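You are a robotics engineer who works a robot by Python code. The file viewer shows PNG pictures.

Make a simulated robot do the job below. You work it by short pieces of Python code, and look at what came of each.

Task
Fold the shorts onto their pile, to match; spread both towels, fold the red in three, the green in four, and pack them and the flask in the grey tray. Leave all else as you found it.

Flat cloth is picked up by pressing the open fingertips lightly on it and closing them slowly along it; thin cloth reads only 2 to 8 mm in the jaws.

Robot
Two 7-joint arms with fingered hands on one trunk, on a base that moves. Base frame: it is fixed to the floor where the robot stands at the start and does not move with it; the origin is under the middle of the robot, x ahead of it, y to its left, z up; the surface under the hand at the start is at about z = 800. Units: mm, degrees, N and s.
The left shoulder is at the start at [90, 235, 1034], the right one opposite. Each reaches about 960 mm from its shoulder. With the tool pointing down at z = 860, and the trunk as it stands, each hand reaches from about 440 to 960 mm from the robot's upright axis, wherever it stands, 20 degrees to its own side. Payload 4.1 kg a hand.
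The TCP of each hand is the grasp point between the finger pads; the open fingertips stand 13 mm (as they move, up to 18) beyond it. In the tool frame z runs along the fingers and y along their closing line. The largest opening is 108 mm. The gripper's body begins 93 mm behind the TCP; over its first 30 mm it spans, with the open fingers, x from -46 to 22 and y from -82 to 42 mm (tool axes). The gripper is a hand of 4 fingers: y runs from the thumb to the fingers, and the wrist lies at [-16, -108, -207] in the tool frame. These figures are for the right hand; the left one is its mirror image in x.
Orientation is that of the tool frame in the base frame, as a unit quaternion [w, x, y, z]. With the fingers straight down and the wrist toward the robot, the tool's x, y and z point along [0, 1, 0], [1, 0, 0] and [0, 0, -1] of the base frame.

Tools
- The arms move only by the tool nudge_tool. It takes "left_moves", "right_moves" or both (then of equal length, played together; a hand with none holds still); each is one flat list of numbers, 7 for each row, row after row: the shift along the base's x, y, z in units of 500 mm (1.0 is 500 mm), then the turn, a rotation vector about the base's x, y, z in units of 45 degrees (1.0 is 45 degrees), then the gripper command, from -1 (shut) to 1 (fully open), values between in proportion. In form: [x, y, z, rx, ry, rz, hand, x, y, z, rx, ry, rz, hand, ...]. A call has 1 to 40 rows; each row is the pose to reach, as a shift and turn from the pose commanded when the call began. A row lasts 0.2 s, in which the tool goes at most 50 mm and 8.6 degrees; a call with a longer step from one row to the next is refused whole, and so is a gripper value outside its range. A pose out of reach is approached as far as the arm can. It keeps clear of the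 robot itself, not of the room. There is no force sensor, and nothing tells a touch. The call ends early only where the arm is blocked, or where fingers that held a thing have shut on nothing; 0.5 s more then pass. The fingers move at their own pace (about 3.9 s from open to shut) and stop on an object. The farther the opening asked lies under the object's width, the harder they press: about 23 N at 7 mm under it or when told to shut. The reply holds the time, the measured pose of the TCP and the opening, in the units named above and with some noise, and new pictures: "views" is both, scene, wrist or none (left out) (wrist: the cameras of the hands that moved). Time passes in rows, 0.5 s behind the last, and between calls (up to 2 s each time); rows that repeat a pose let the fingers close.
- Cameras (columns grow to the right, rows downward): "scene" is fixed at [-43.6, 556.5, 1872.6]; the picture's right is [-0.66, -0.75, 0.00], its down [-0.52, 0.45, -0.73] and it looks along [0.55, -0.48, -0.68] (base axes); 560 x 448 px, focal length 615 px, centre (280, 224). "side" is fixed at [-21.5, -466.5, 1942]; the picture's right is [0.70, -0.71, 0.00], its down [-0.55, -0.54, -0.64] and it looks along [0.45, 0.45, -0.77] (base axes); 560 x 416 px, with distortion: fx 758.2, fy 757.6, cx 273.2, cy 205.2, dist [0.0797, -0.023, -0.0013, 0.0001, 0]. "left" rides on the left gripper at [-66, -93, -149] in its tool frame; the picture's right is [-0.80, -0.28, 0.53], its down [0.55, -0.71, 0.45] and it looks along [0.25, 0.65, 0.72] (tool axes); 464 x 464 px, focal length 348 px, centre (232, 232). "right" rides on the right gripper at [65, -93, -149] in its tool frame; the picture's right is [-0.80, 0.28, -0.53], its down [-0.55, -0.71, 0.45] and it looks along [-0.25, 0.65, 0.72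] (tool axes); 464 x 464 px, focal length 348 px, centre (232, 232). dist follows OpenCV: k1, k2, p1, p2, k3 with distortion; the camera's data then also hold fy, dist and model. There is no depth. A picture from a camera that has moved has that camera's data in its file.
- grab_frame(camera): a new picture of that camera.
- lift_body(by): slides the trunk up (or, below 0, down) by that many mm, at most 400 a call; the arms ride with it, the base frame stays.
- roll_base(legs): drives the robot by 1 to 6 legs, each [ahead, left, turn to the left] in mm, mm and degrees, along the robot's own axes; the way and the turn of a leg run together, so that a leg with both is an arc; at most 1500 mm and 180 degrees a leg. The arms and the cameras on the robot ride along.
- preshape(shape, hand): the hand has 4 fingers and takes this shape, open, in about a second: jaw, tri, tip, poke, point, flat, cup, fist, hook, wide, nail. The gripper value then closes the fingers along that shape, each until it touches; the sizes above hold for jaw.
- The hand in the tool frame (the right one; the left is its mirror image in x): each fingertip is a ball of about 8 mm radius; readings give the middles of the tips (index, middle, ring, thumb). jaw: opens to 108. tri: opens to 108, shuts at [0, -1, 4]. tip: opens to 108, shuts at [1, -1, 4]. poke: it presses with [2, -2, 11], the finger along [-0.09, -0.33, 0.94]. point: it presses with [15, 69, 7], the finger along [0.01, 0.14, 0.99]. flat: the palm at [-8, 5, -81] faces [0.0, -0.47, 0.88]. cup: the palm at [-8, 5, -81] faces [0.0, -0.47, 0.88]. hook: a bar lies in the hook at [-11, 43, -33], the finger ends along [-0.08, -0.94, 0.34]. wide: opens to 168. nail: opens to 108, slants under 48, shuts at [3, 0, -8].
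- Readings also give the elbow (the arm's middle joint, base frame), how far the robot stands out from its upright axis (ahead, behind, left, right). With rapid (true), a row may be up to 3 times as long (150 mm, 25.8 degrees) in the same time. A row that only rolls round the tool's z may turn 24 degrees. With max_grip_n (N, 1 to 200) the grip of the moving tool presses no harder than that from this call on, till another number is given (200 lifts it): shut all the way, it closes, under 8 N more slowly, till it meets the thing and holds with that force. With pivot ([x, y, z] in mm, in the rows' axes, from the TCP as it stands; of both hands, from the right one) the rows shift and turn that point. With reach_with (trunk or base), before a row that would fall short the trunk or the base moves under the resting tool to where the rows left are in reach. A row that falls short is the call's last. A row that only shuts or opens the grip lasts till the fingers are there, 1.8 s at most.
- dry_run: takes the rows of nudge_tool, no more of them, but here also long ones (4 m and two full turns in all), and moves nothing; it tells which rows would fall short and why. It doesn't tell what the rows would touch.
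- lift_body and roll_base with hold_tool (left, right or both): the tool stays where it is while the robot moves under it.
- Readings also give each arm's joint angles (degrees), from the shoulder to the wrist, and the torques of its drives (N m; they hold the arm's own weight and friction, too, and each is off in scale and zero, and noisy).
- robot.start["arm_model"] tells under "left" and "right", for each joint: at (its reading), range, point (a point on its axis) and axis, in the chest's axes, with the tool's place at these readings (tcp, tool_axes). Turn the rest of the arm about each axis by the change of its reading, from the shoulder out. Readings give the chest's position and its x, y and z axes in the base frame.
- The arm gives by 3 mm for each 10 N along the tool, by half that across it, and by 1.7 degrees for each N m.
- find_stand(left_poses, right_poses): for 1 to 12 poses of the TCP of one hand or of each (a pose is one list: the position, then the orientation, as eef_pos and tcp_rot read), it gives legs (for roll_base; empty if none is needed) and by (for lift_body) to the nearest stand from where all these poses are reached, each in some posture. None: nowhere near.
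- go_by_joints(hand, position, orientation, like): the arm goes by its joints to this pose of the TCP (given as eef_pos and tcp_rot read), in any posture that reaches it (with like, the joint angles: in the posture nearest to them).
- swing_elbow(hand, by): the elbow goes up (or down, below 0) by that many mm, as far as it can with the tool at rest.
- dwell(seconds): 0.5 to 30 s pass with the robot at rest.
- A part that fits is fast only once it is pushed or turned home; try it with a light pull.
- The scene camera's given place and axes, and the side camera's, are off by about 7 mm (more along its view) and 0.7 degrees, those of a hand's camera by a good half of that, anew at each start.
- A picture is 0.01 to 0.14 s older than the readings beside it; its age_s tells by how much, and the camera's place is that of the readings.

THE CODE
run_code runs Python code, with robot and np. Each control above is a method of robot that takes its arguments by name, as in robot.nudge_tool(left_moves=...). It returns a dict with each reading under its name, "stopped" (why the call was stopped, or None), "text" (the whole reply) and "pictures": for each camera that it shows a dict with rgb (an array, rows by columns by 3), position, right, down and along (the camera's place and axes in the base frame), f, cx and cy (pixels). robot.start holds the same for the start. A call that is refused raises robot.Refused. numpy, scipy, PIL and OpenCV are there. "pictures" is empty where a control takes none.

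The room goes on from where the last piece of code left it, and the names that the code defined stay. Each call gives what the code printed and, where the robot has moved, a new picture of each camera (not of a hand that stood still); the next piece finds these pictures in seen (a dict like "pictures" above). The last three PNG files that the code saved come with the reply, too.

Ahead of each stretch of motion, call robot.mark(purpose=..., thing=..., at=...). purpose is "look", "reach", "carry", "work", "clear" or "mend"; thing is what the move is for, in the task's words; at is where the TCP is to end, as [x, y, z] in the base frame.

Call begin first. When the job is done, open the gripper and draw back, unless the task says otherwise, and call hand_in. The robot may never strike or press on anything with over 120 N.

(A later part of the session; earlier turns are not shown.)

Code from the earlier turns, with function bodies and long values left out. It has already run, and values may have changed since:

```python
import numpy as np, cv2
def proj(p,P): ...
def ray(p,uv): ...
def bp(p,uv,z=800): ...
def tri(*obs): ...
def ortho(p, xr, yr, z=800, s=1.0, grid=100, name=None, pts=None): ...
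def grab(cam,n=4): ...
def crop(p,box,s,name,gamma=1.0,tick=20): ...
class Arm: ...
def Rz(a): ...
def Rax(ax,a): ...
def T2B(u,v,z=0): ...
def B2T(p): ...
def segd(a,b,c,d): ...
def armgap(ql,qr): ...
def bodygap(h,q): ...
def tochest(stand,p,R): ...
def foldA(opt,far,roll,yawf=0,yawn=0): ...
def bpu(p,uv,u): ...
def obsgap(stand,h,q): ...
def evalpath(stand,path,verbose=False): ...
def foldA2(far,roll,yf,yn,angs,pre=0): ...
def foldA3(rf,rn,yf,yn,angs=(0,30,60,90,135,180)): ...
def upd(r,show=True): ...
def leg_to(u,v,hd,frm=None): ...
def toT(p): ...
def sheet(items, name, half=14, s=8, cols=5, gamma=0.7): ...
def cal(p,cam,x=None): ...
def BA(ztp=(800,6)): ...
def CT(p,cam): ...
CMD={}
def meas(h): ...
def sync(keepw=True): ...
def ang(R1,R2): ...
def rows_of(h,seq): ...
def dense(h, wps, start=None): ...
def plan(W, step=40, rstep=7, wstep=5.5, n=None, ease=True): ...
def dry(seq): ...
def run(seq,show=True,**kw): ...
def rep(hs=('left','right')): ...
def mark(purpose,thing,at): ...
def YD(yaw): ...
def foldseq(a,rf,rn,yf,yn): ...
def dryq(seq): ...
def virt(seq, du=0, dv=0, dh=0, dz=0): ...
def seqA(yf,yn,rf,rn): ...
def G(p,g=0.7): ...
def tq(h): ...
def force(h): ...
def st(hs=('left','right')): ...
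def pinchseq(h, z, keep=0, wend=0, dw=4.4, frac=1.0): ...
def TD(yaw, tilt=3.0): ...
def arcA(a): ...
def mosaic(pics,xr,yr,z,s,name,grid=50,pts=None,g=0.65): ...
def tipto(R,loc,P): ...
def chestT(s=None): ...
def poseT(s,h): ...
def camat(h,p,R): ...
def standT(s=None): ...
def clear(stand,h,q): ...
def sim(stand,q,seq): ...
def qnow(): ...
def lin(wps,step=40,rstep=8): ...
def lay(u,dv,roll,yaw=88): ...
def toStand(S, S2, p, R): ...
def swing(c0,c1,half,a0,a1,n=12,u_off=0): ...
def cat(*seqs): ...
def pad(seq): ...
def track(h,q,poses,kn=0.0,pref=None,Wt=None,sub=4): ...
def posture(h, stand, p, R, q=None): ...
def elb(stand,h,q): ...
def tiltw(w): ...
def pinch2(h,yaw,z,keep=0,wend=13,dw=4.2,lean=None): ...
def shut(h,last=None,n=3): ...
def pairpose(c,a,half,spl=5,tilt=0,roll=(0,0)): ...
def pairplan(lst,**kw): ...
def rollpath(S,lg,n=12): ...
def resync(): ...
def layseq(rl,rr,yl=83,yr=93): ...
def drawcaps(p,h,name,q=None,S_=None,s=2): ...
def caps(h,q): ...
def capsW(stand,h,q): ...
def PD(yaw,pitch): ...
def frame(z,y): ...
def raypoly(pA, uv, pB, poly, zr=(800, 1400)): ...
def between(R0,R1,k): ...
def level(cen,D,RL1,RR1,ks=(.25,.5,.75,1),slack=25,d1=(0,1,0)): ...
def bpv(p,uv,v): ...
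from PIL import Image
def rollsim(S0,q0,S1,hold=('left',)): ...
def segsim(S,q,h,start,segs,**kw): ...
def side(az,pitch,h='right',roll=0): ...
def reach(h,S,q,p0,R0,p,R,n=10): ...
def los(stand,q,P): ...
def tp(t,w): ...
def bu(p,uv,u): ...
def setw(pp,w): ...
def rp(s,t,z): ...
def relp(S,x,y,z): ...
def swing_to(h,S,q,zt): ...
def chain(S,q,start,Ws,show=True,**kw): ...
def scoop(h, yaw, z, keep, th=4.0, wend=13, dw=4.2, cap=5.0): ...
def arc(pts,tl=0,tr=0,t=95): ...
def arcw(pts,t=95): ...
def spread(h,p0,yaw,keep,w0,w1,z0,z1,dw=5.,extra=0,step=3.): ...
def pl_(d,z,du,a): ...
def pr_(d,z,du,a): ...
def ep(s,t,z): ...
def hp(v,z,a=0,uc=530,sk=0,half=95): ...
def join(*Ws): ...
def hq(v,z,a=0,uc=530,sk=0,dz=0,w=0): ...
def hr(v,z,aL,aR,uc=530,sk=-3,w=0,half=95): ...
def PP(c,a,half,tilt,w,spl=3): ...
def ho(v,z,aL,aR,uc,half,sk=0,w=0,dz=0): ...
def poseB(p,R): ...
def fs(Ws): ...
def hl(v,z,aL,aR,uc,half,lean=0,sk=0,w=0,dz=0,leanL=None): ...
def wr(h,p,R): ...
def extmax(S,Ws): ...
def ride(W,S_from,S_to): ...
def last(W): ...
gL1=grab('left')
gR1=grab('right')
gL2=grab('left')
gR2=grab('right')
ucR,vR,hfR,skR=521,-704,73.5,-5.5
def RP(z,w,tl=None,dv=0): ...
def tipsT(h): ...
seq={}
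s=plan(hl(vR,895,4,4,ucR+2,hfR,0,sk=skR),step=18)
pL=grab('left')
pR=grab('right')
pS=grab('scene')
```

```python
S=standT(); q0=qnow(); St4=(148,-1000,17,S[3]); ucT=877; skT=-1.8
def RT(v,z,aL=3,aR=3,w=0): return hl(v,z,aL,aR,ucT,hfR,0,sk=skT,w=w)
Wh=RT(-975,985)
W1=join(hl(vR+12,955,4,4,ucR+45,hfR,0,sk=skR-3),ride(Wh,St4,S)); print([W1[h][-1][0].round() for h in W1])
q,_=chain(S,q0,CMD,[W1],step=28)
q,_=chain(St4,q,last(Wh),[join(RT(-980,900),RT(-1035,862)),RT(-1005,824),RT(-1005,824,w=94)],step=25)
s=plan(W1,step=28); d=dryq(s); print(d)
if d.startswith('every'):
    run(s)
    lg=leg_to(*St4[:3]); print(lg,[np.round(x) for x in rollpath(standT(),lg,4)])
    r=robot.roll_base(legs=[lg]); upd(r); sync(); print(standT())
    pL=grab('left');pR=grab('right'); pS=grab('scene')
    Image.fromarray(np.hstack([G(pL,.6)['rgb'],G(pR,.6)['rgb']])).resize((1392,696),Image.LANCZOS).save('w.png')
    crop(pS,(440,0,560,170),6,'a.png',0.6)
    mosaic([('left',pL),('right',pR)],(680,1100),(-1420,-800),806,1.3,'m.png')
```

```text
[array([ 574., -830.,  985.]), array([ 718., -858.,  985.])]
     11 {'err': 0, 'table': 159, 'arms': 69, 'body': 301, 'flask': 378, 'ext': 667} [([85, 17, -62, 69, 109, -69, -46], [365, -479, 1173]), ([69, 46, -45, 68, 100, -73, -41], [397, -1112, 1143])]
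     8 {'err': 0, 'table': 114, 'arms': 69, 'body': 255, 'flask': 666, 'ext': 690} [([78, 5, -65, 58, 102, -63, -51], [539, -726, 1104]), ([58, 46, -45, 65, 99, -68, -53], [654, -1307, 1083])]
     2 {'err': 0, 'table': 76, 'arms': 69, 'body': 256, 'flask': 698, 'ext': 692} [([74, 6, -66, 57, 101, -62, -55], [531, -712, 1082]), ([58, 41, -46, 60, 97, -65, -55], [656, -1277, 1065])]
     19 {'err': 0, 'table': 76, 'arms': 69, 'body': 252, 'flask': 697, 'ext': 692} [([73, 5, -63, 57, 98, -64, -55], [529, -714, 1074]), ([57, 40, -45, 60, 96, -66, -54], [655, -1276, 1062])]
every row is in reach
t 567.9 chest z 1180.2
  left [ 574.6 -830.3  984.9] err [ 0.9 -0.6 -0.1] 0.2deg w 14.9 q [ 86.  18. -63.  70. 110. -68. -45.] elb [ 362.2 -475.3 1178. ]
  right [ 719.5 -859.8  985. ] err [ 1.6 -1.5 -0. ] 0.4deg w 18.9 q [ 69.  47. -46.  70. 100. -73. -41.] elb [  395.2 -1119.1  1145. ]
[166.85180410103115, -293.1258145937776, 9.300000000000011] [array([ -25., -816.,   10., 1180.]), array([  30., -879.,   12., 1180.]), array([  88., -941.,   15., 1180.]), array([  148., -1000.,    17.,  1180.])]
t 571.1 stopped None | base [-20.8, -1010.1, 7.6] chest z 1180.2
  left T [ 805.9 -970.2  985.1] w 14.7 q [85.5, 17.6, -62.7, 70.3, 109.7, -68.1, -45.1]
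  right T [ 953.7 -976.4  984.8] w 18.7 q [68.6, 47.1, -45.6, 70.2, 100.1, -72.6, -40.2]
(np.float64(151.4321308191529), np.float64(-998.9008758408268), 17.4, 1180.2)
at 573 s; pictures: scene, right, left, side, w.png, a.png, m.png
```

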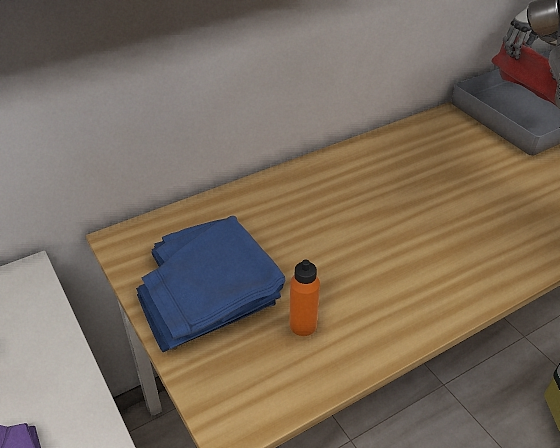

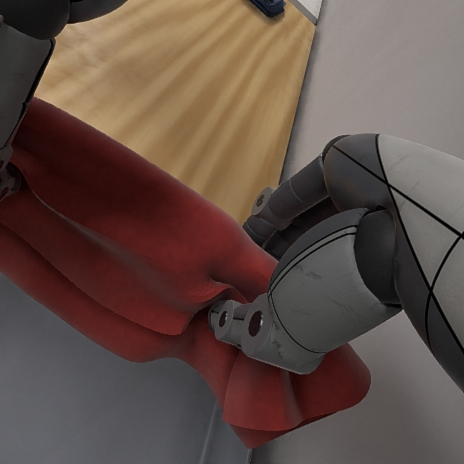

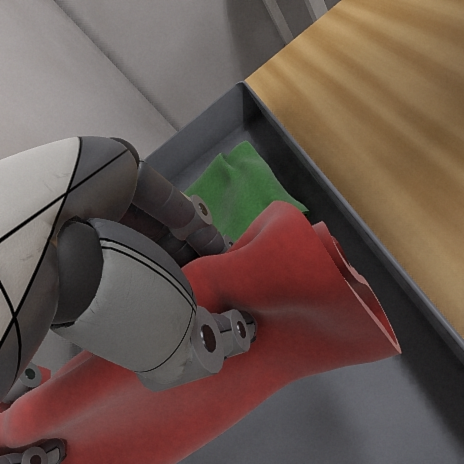

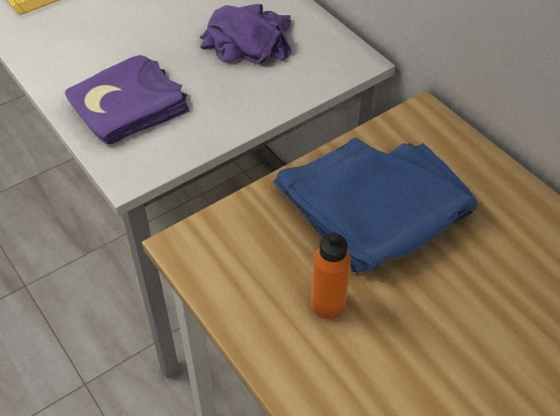

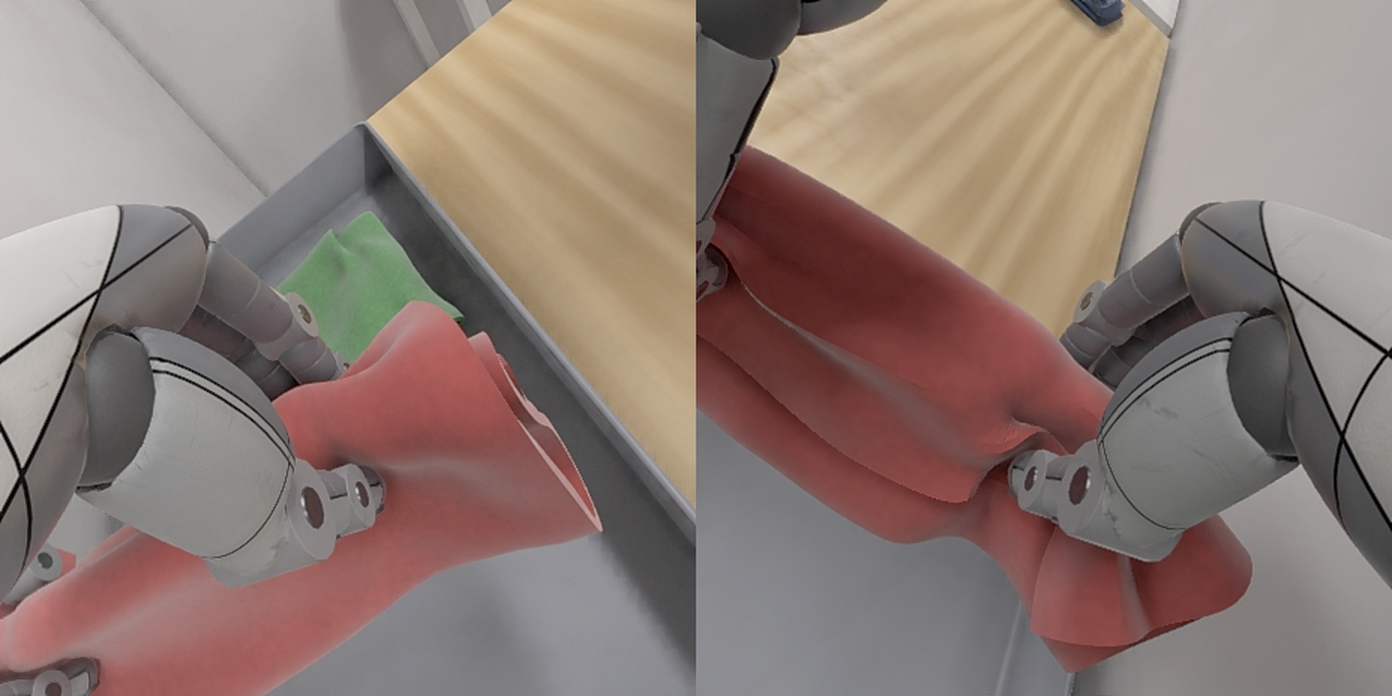

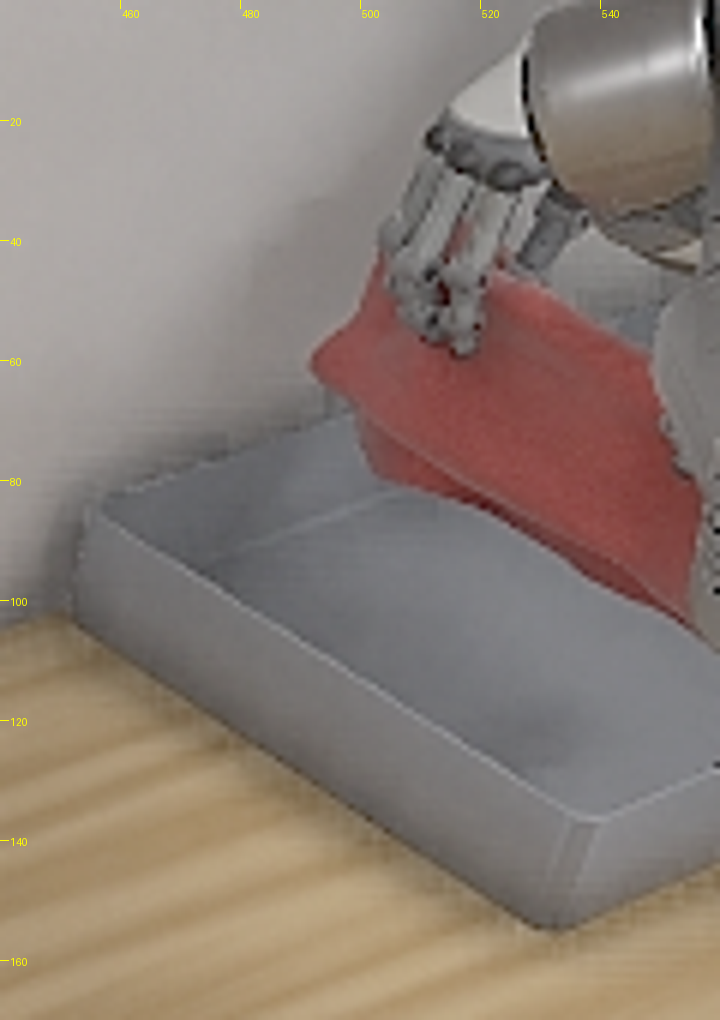

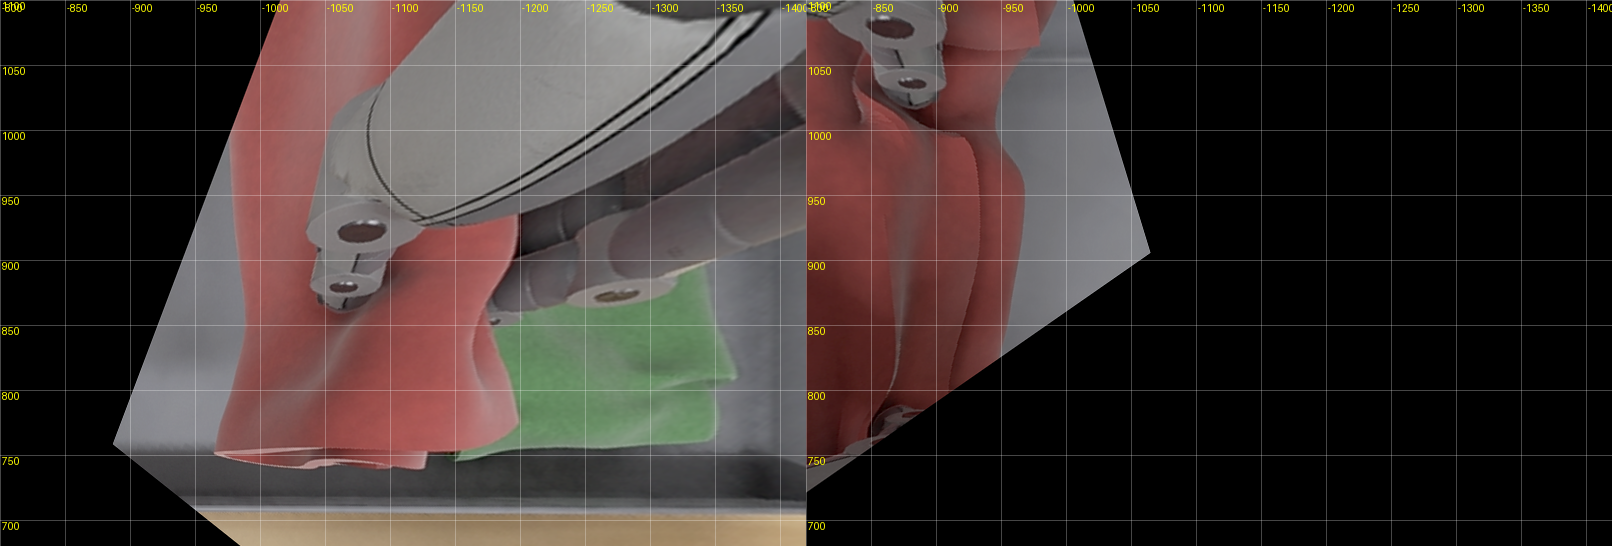

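```python
S_=CT(pS,'scene')
print([bpv(S_,uv,v).round() for uv,v in (((502,80),-972),((520,85),-972),((540,97),-970),((491.5,61),-935))], [bpv(S_,(516,58.5),-958).round()])
ucT=874
S=standT(); q0=qnow()
WA=join(RT(-940,935),RT(-932,897),RT(-965,872),RT(-998,854))
chain(S,q0,CMD,[WA,RT(-980,824),RT(-1018,824,w=94)],step=20)
s=plan(WA,step=20); d=dryq(s); print(len(s['left']),d)
```

```text
[array([ 986., -972.,  877.]), array([ 917., -972.,  893.]), array([ 837., -970.,  893.]), array([1015., -935.,  940.])] [array([ 947., -958.,  972.])]
     10 {'err': 0, 'table': 106, 'arms': 69, 'body': 270, 'flask': 630, 'ext': 679} [([76, 9, -66, 63, 103, -62, -52], [535, -691, 1097]), ([58, 44, -46, 66, 98, -66, -50], [662, -1290, 1077])]
     2 {'err': 0, 'table': 76, 'arms': 69, 'body': 268, 'flask': 672, 'ext': 683} [([73, 9, -66, 61, 102, -62, -55], [529, -686, 1080]), ([58, 40, -47, 62, 96, -64, -51], [662, -1269, 1063])]
     19 {'err': 0, 'table': 76, 'arms': 69, 'body': 248, 'flask': 672, 'ext': 691} [([73, 4, -64, 58, 98, -63, -53], [531, -718, 1073]), ([55, 43, -45, 64, 97, -66, -53], [655, -1294, 1060])]
10 every row is in reach
at 573 s; pictures: scene, side
```

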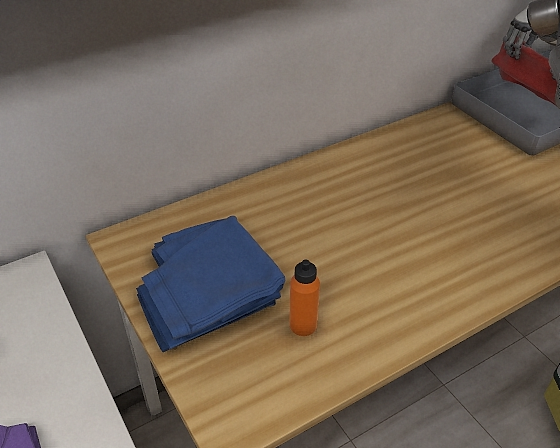

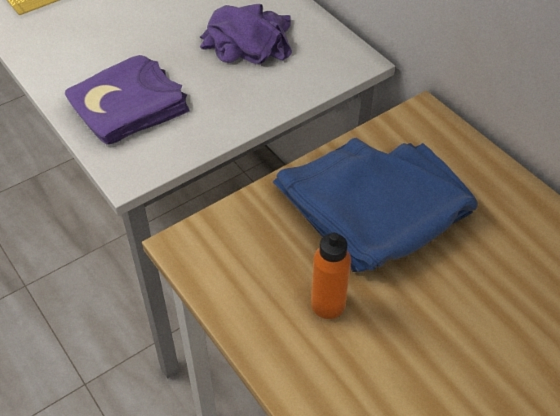

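```python
WA=join(RT(-938,945),RT(-928,910),RT(-962,882),RT(-1002,857))
s=plan(WA,step=19); run(s)
pL=grab('left');pR=grab('right'); pS=grab('scene')
Image.fromarray(np.hstack([G(pL,.6)['rgb'],G(pR,.6)['rgb']])).resize((1392,696),Image.LANCZOS).save('w.png')
crop(pS,(440,30,560,170),7,'a.png',0.6)
mosaic([('left',pL),('scene',pS)],(680,1100),(-1200,-800),808,1.6,'m.png')
```

```text
t 575.9 chest z 1181.1
  left [ 800.6 -999.5  857.2] err [0.1 0.2 0.2] 0.2deg w 14.9 q [ 77.  10. -67.  64. 103. -62. -50.] elb [ 533.9 -688.2 1104. ]
  right [  946.9 -1003.9   857. ] err [-0.6  0.4 -0. ] 0.4deg w 18.3 q [ 58.  45. -46.  69.  98. -65. -48.] elb [  657.9 -1300.   1081. ]
at 576 s; pictures: scene, right, left, side, w.png, a.png, m.png
```

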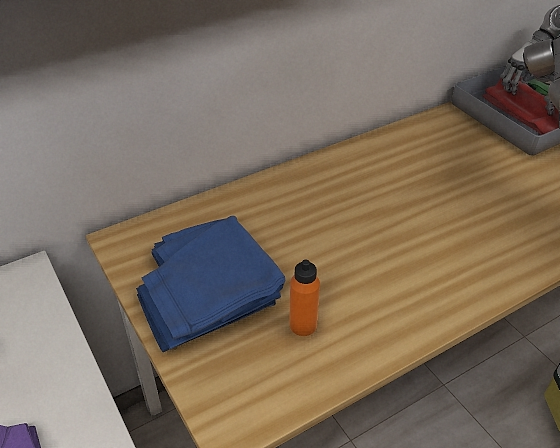

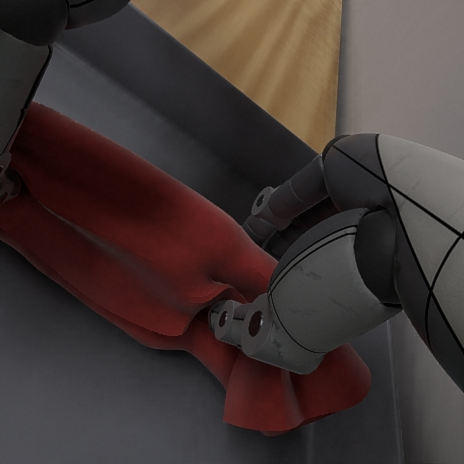

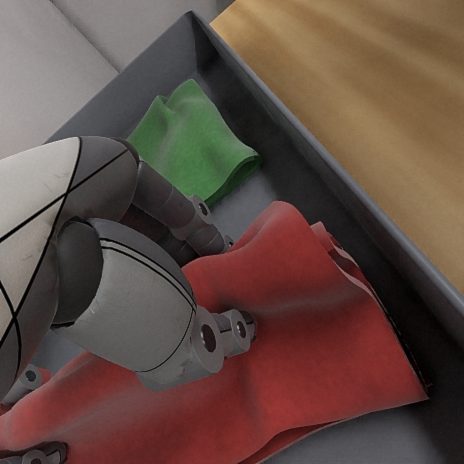

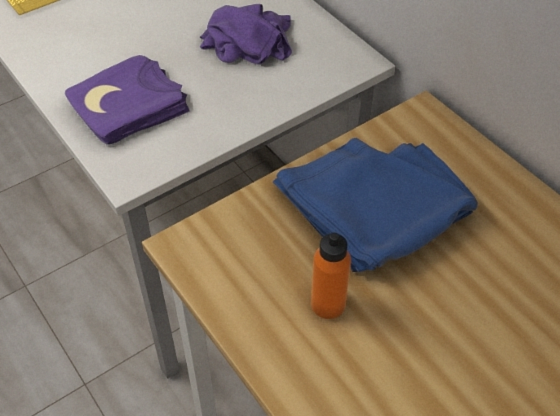

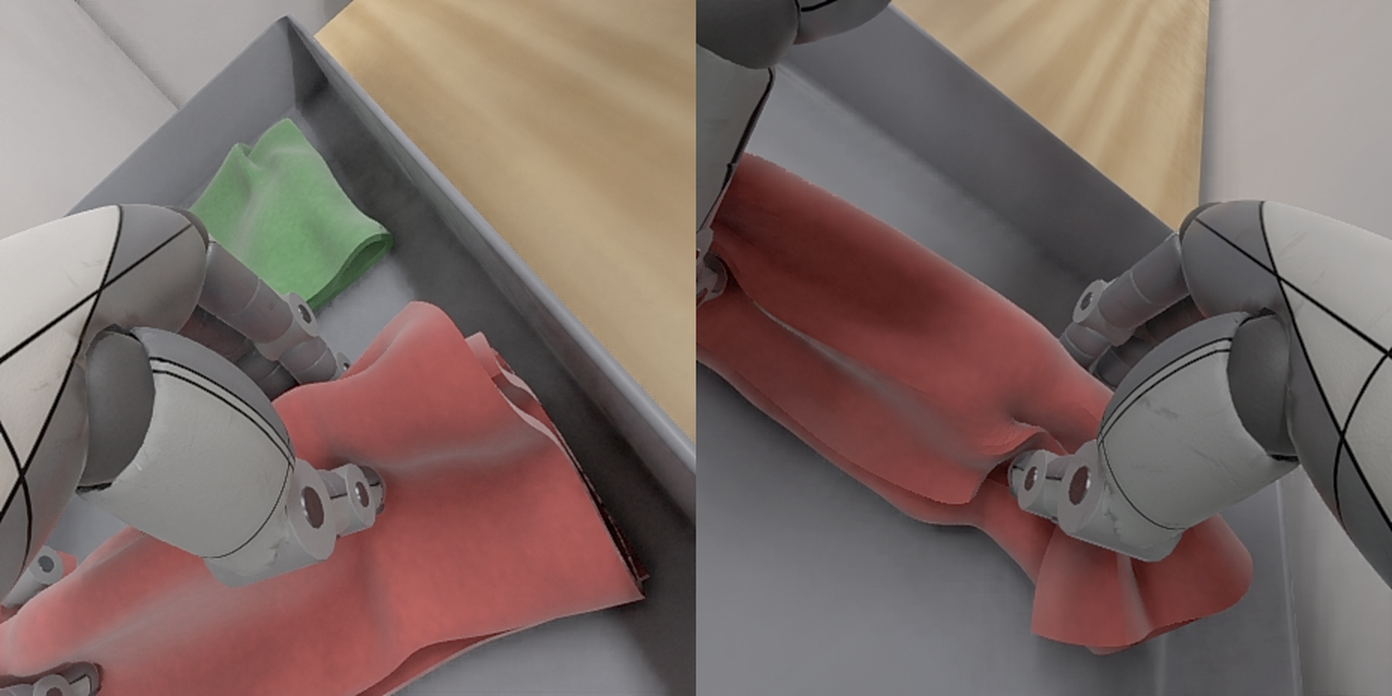

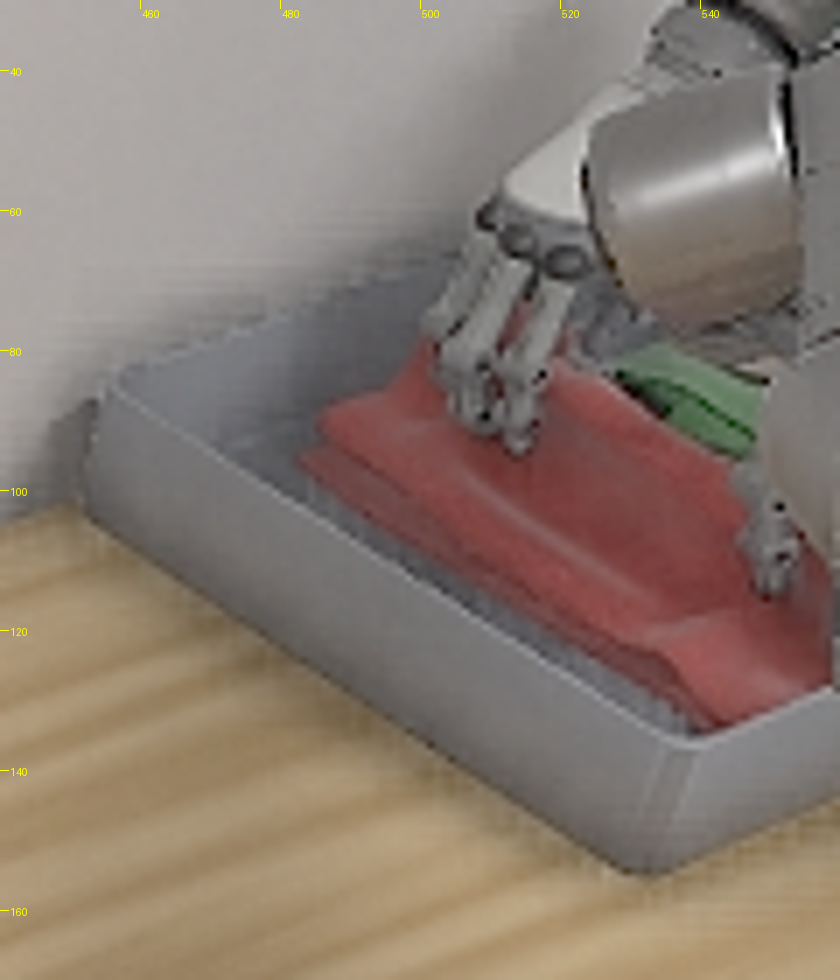

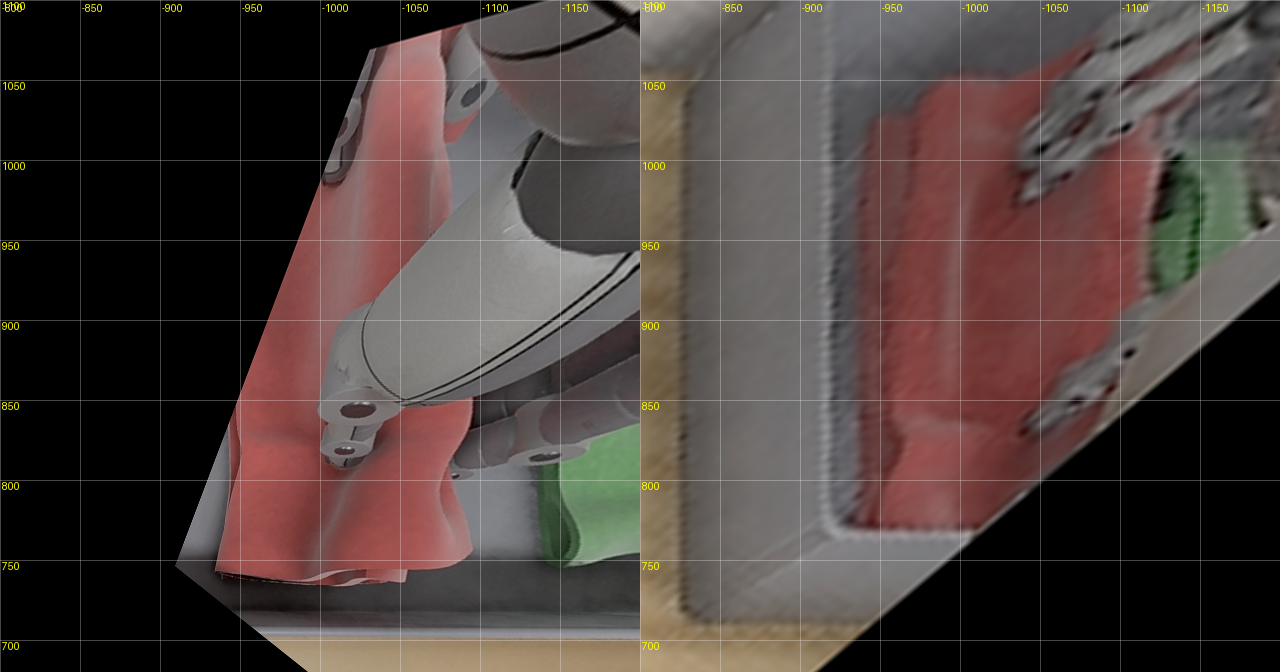

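```python
st()
s=plan(join(RT(-991,846,4,4),RT(-978,826,4.5,4.5)),step=10); run(s,show=False); st()
pL=grab('left');pR=grab('right'); pS=grab('scene')
Image.fromarray(np.hstack([G(pL,.55)['rgb'],G(pR,.55)['rgb']])).resize((1392,696),Image.LANCZOS).save('w.png')
crop(pS,(440,30,560,170),7,'a.png',0.6)
mosaic([('left',pL),('right',pR)],(680,1100),(-1200,-800),808,1.6,'m.png')
```

```text
left cmd z 857.0 err [0.1 0.2 0.2] w 14.9 tipz [4.6, 3.9, 1.1, 0.9] F [ 0.1  2.4 34.5]
  right cmd z 857.0 err [-0.6  0.4 -0. ] w 18.3 tipz [4.6, 4.2, 0.1, 0.8] F [-0.9 -5.3 39.2]
  left cmd z 826.0 err [-0.2 -2.5  6.8] w 15.1 tipz [4.6, 3.9, -0.1, 0.9] F [ 0.   5.9 23.4]
  right cmd z 826.0 err [-1.6 -0.7  6. ] w 18.3 tipz [4.6, 3.7, 0.1, 0.8] F [ 2.4 -2.3 27.5]
at 577 s; pictures: scene, right, left, side, w.png, a.png, m.png
```

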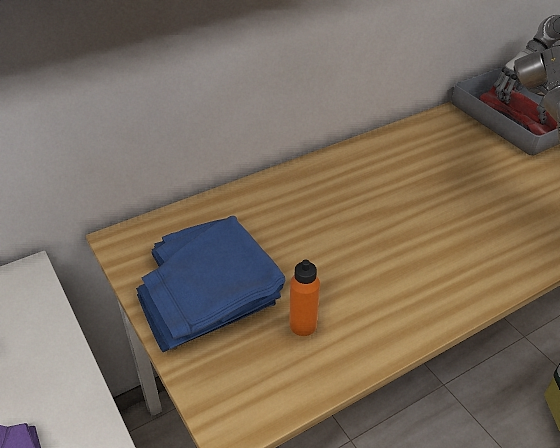

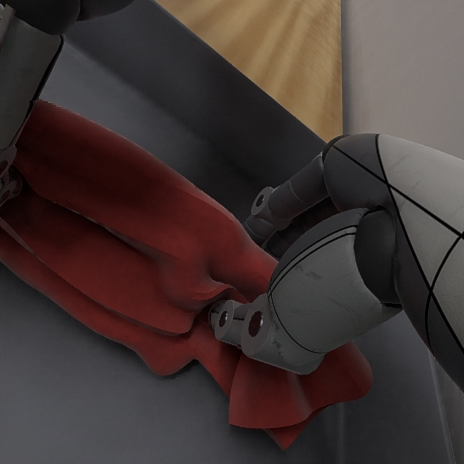

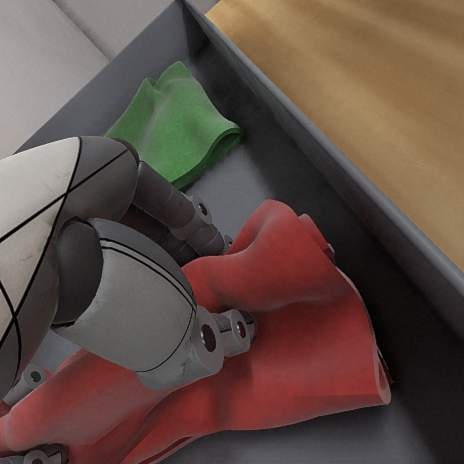

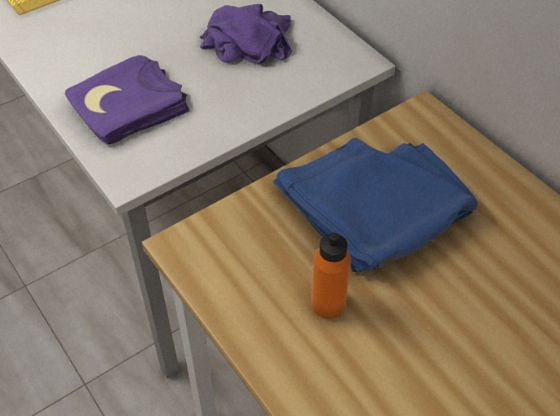

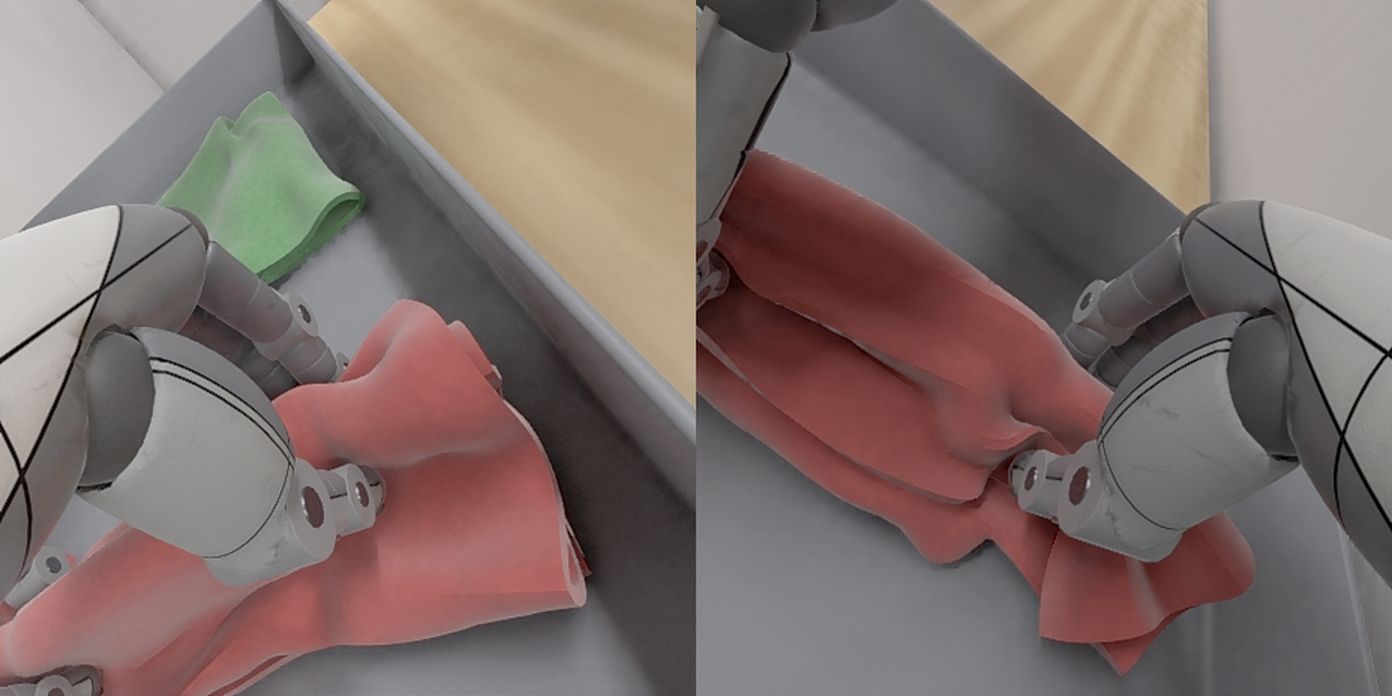

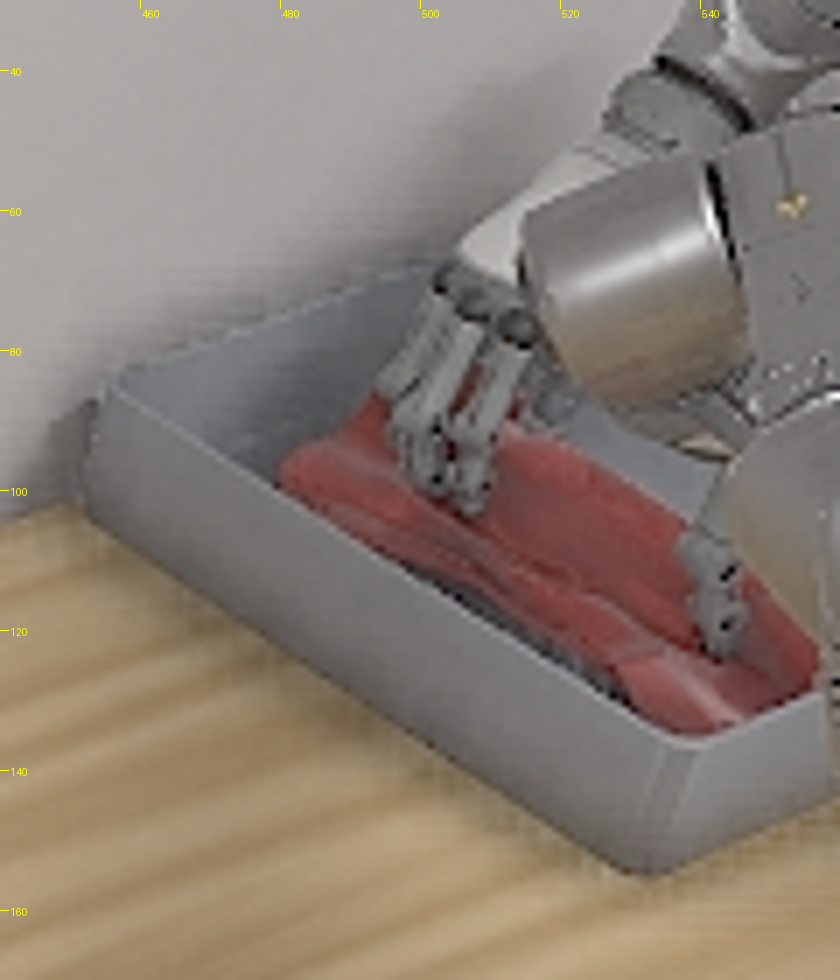

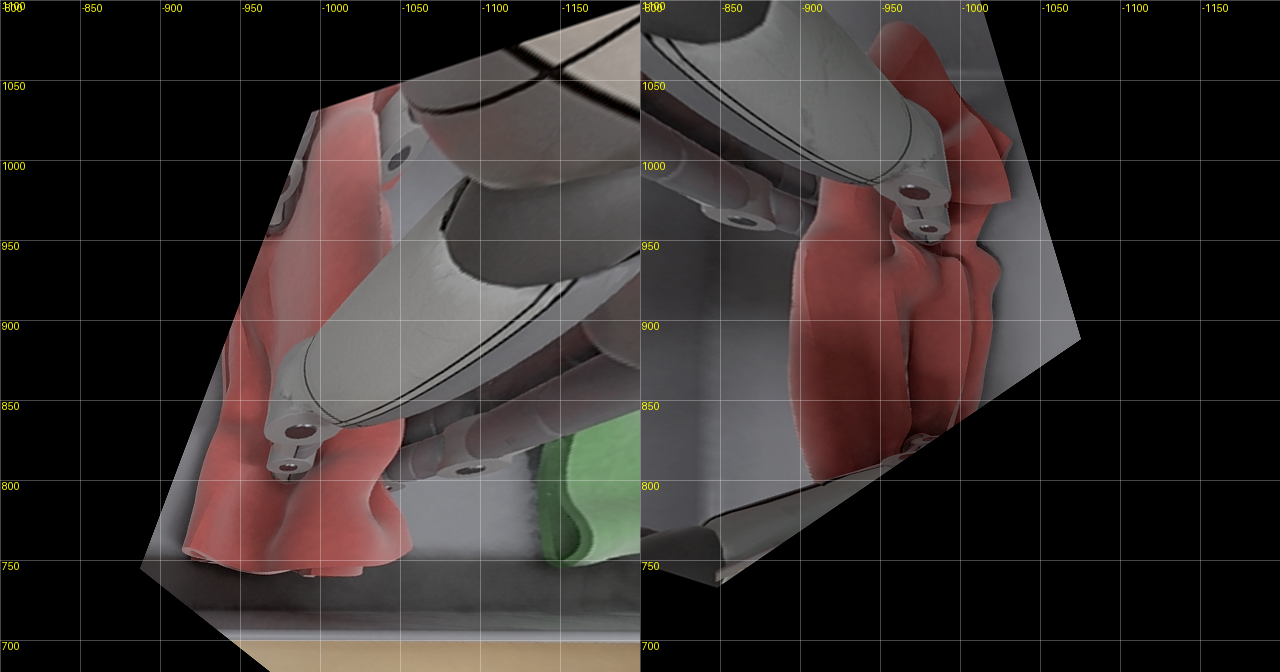

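```python
from scipy.ndimage import map_coordinates, gaussian_filter1d
def prof(p,cam,vs,us,z):
    P=CT(p,cam); g=P['rgb'].astype(float).mean(2)
    U,V=np.meshgrid(us,vs); uv=proj(P,np.stack([U,V,np.full_like(U,z)],-1))
    ok=(uv[...,0]>1)&(uv[...,0]<462)&(uv[...,1]>1)&(uv[...,1]<462)
    a=map_coordinates(g,[uv[...,1],uv[...,0]],order=1); a[~ok]=np.nan
    return np.nanmean(a,0),P['position']
us=np.arange(1020,1090,0.5)
for nm,p,cam,vs in (('gR1',gR1,'right',np.arange(-1235,-1200,2.)),('gR2',gR2,'right',np.arange(-1095,-1050,2.)),('now',pR,'right',np.arange(-1010,-1004,1.)),('gL1',gL1,'left',np.arange(-1260,-1215,2.)),('gL2',gL2,'left',np.arange(-1260,-1190,2.))):
    a,o=prof(p,cam,vs,us,805.)
    d=a-gaussian_filter1d(np.nan_to_num(a,nan=np.nanmean(a)),10); i=np.nanargmax(d[10:-10])+10
    print(nm,o.round(),us[i],round(d[i],1),'slope',round((us[i]-o[0])/(o[2]-805),2))
crop(pR,(0,200,400,464),3.2,'a.png',0.5)
crop(pL,(100,170,420,464),3.2,'b.png',0.5)
```

```text
gR1 [  835. -1358.  1062.] 1054.0 6.7 slope 0.85
gR2 [  761. -1210.  1111.] 1055.0 6.9 slope 0.96
now [  877. -1087.   974.] 1027.5 9.2 slope 0.89
gL1 [  667. -1171.  1100.] 1055.0 7.5 slope 1.32
gL2 [  602. -1007.  1107.] 1056.5 5.5 slope 1.5
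at 577 s; pictures: a.png, b.png
```

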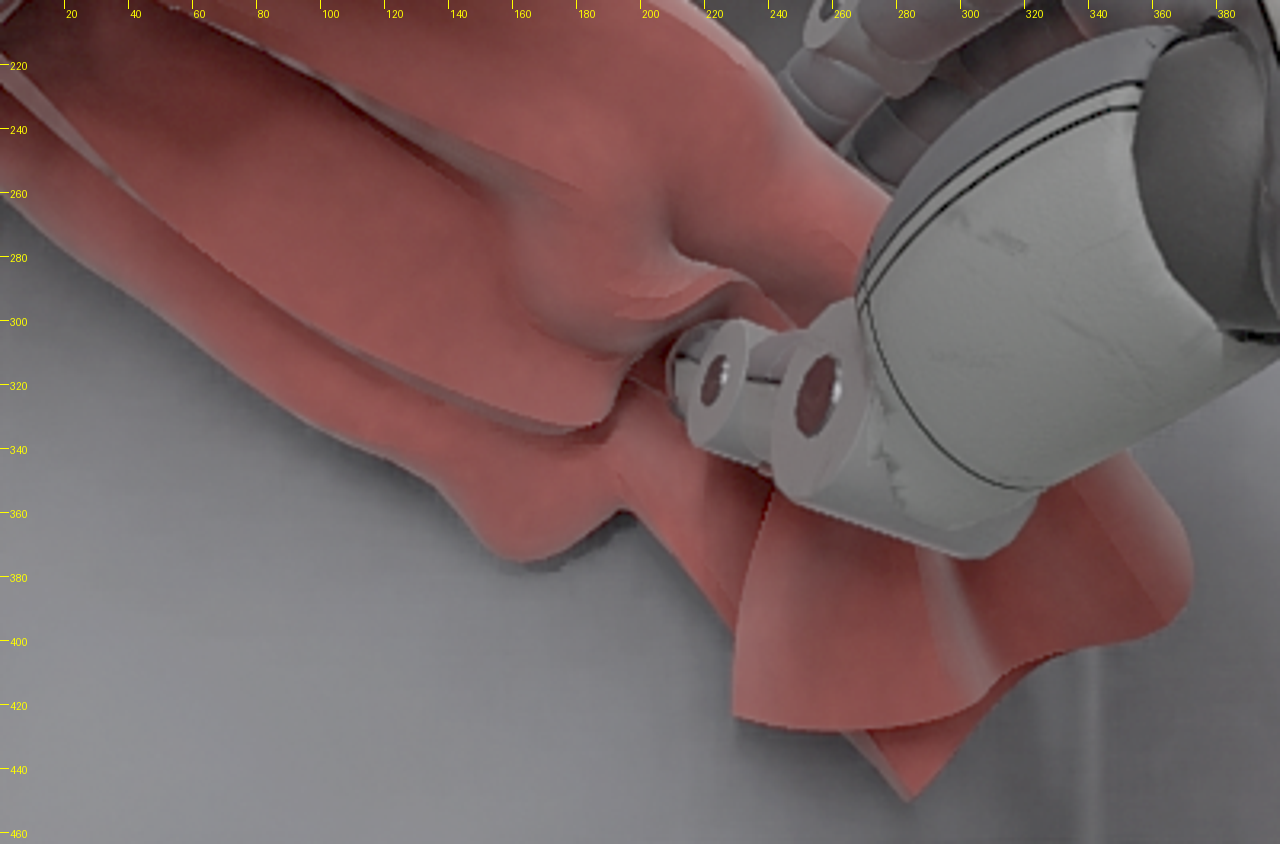

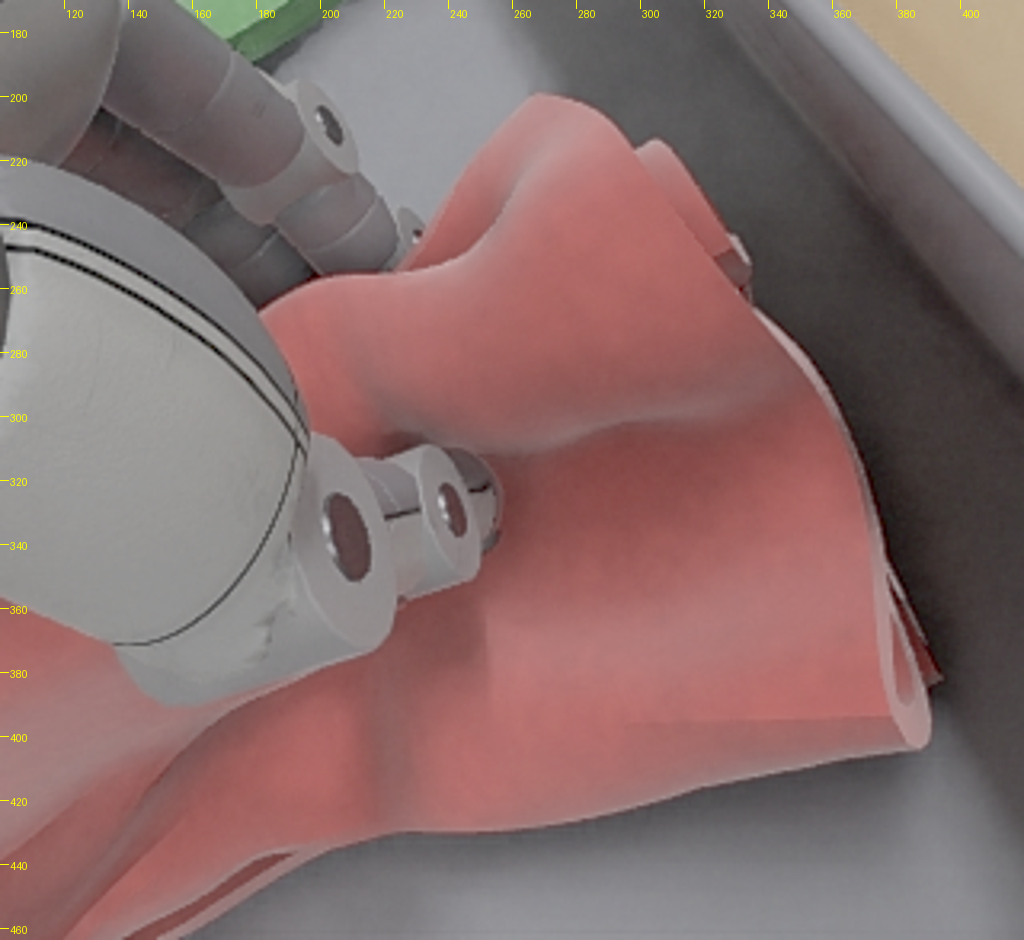

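```python
mark('work','red towel (smooth it flat in the tray)',[874,-1020,826])
def unp(ws,v0=-978,w0=17,zf=lambda w:np.interp(w,[17,60,100],[827.5,826,825]),bias=2.):
    seq={'left':[],'right':[]}
    for w in ws:
        b=min(2.5,np.degrees(bias/(w+14))); t=tiltw(w)
        W=RT(v0-max(0,w-w0-4)/2,zf(w),t-b,t+b,w)
        for h in seq: seq[h]+=W[h]
    return seq
s=unp([14,19,23]+list(np.arange(27,64,4.)))
run(s,show=False); st()
pL=grab('left');pR=grab('right'); pS=grab('scene')
Image.fromarray(np.hstack([G(pL,.55)['rgb'],G(pR,.55)['rgb']])).resize((1392,696),Image.LANCZOS).save('w.png')
mosaic([('left',pL),('right',pR)],(680,1100),(-1200,-800),812,1.6,'m.png')
```

```text
left cmd z 825.9 err [-0.5  0.   0.7] w 66.6 tipz [3.2, 3.9, -0.4, 2.6] F [-1.1  3.6 35. ]
  right cmd z 825.9 err [ 0.4 -0.4  3.7] w 56.7 tipz [3.7, 4.2, -0.2, 2.7] F [-1.4 -4.3 30.4]
at 582 s; pictures: scene, right, left, side, w.png, m.png
```

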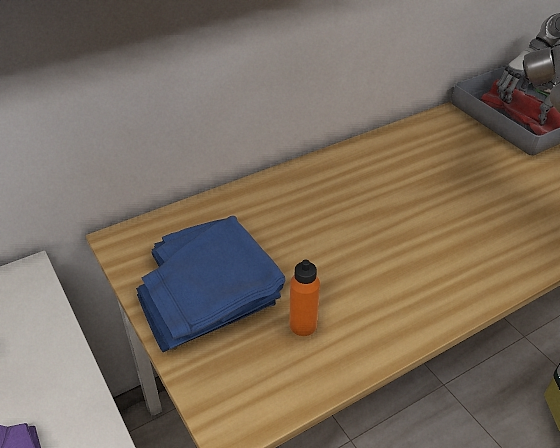

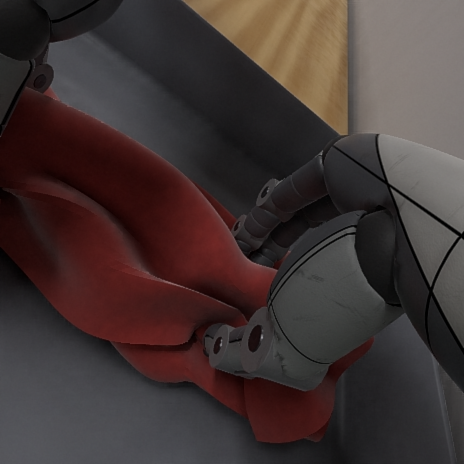

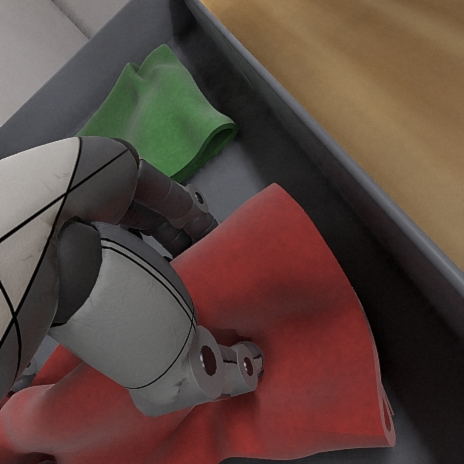

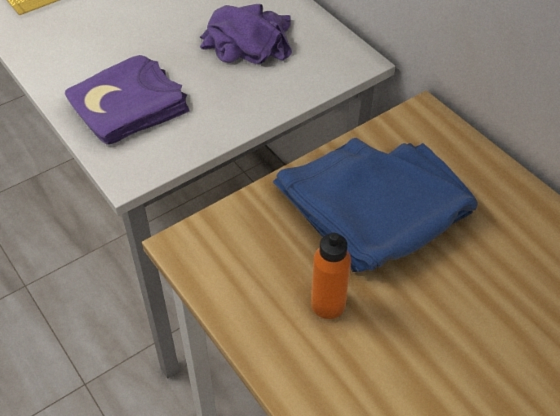

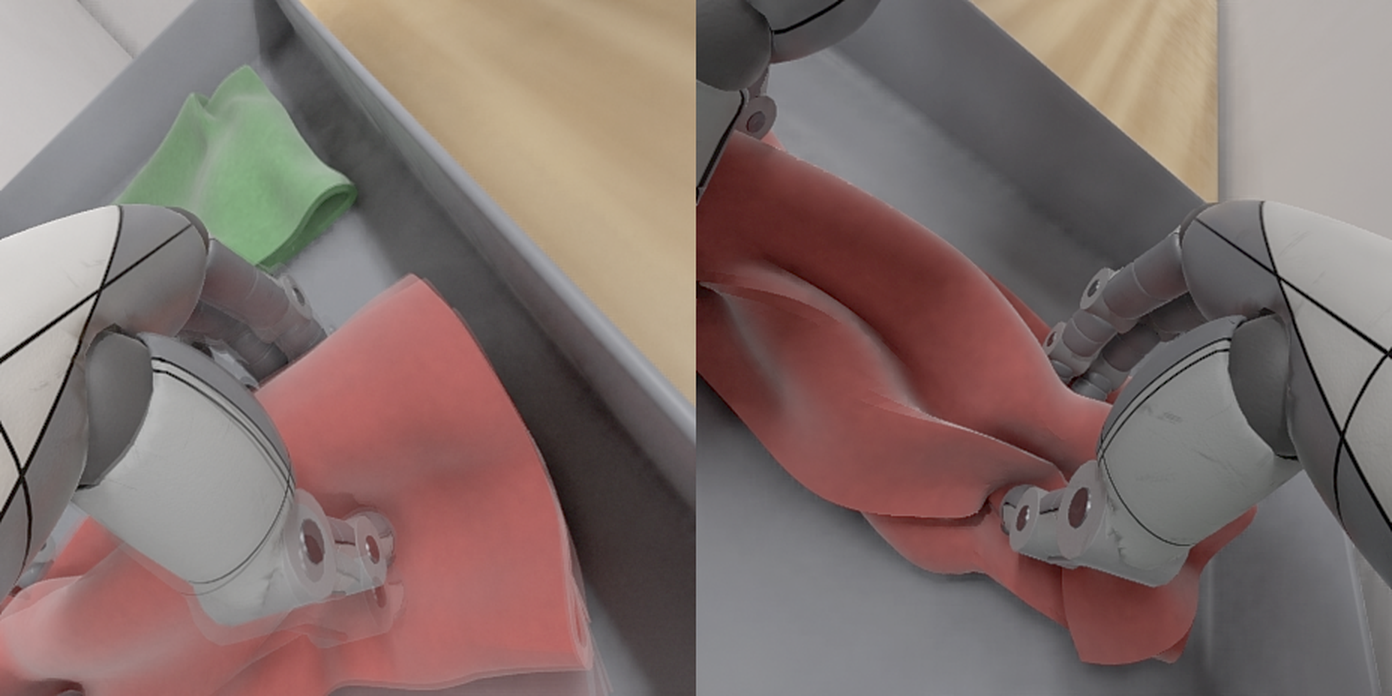

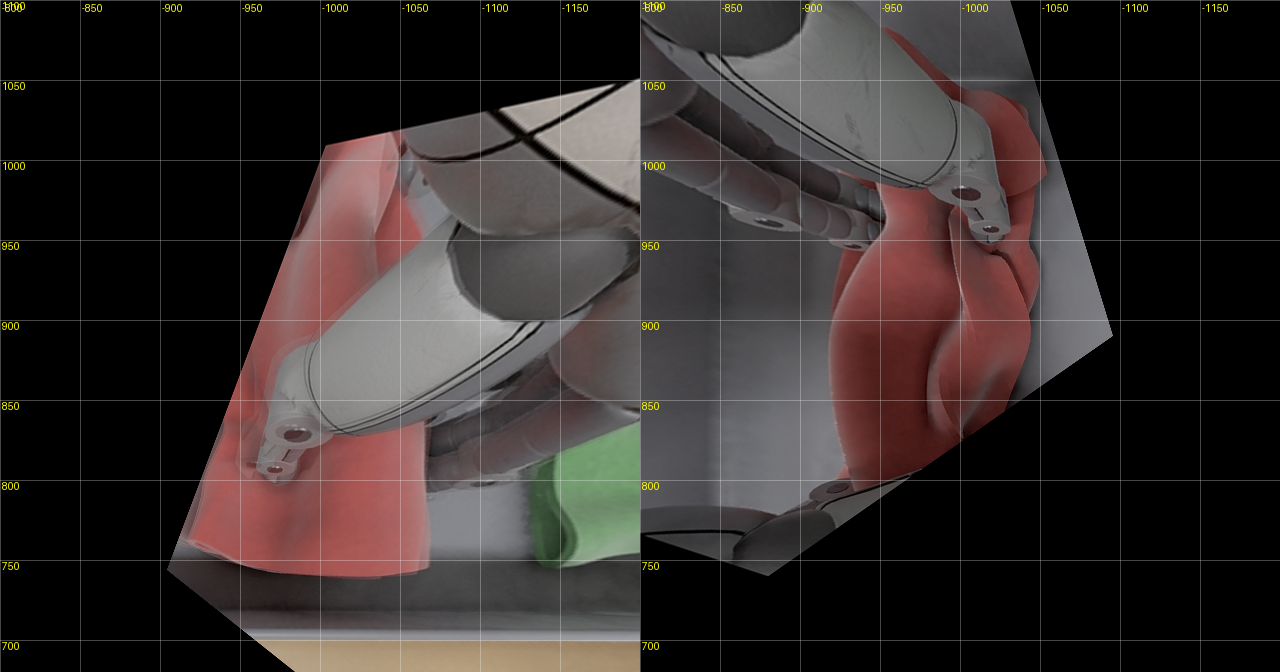

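```python
r=robot.grab_frame(camera='left'); print([l for l in r['text'].split('\n')][:30]); 
if 'left_grip_width' in r: upd(r,False); st()
pL=grab('left',2);pR=grab('right',2); pS=grab('scene')
Image.fromarray(np.hstack([G(pL,.55)['rgb'],G(pR,.55)['rgb']])).resize((1600,800),Image.LANCZOS).save('w.png')
crop(pS,(440,30,560,170),7,'a.png',0.6)
```

```text
['taken']
at 582 s; pictures: w.png, a.png
```

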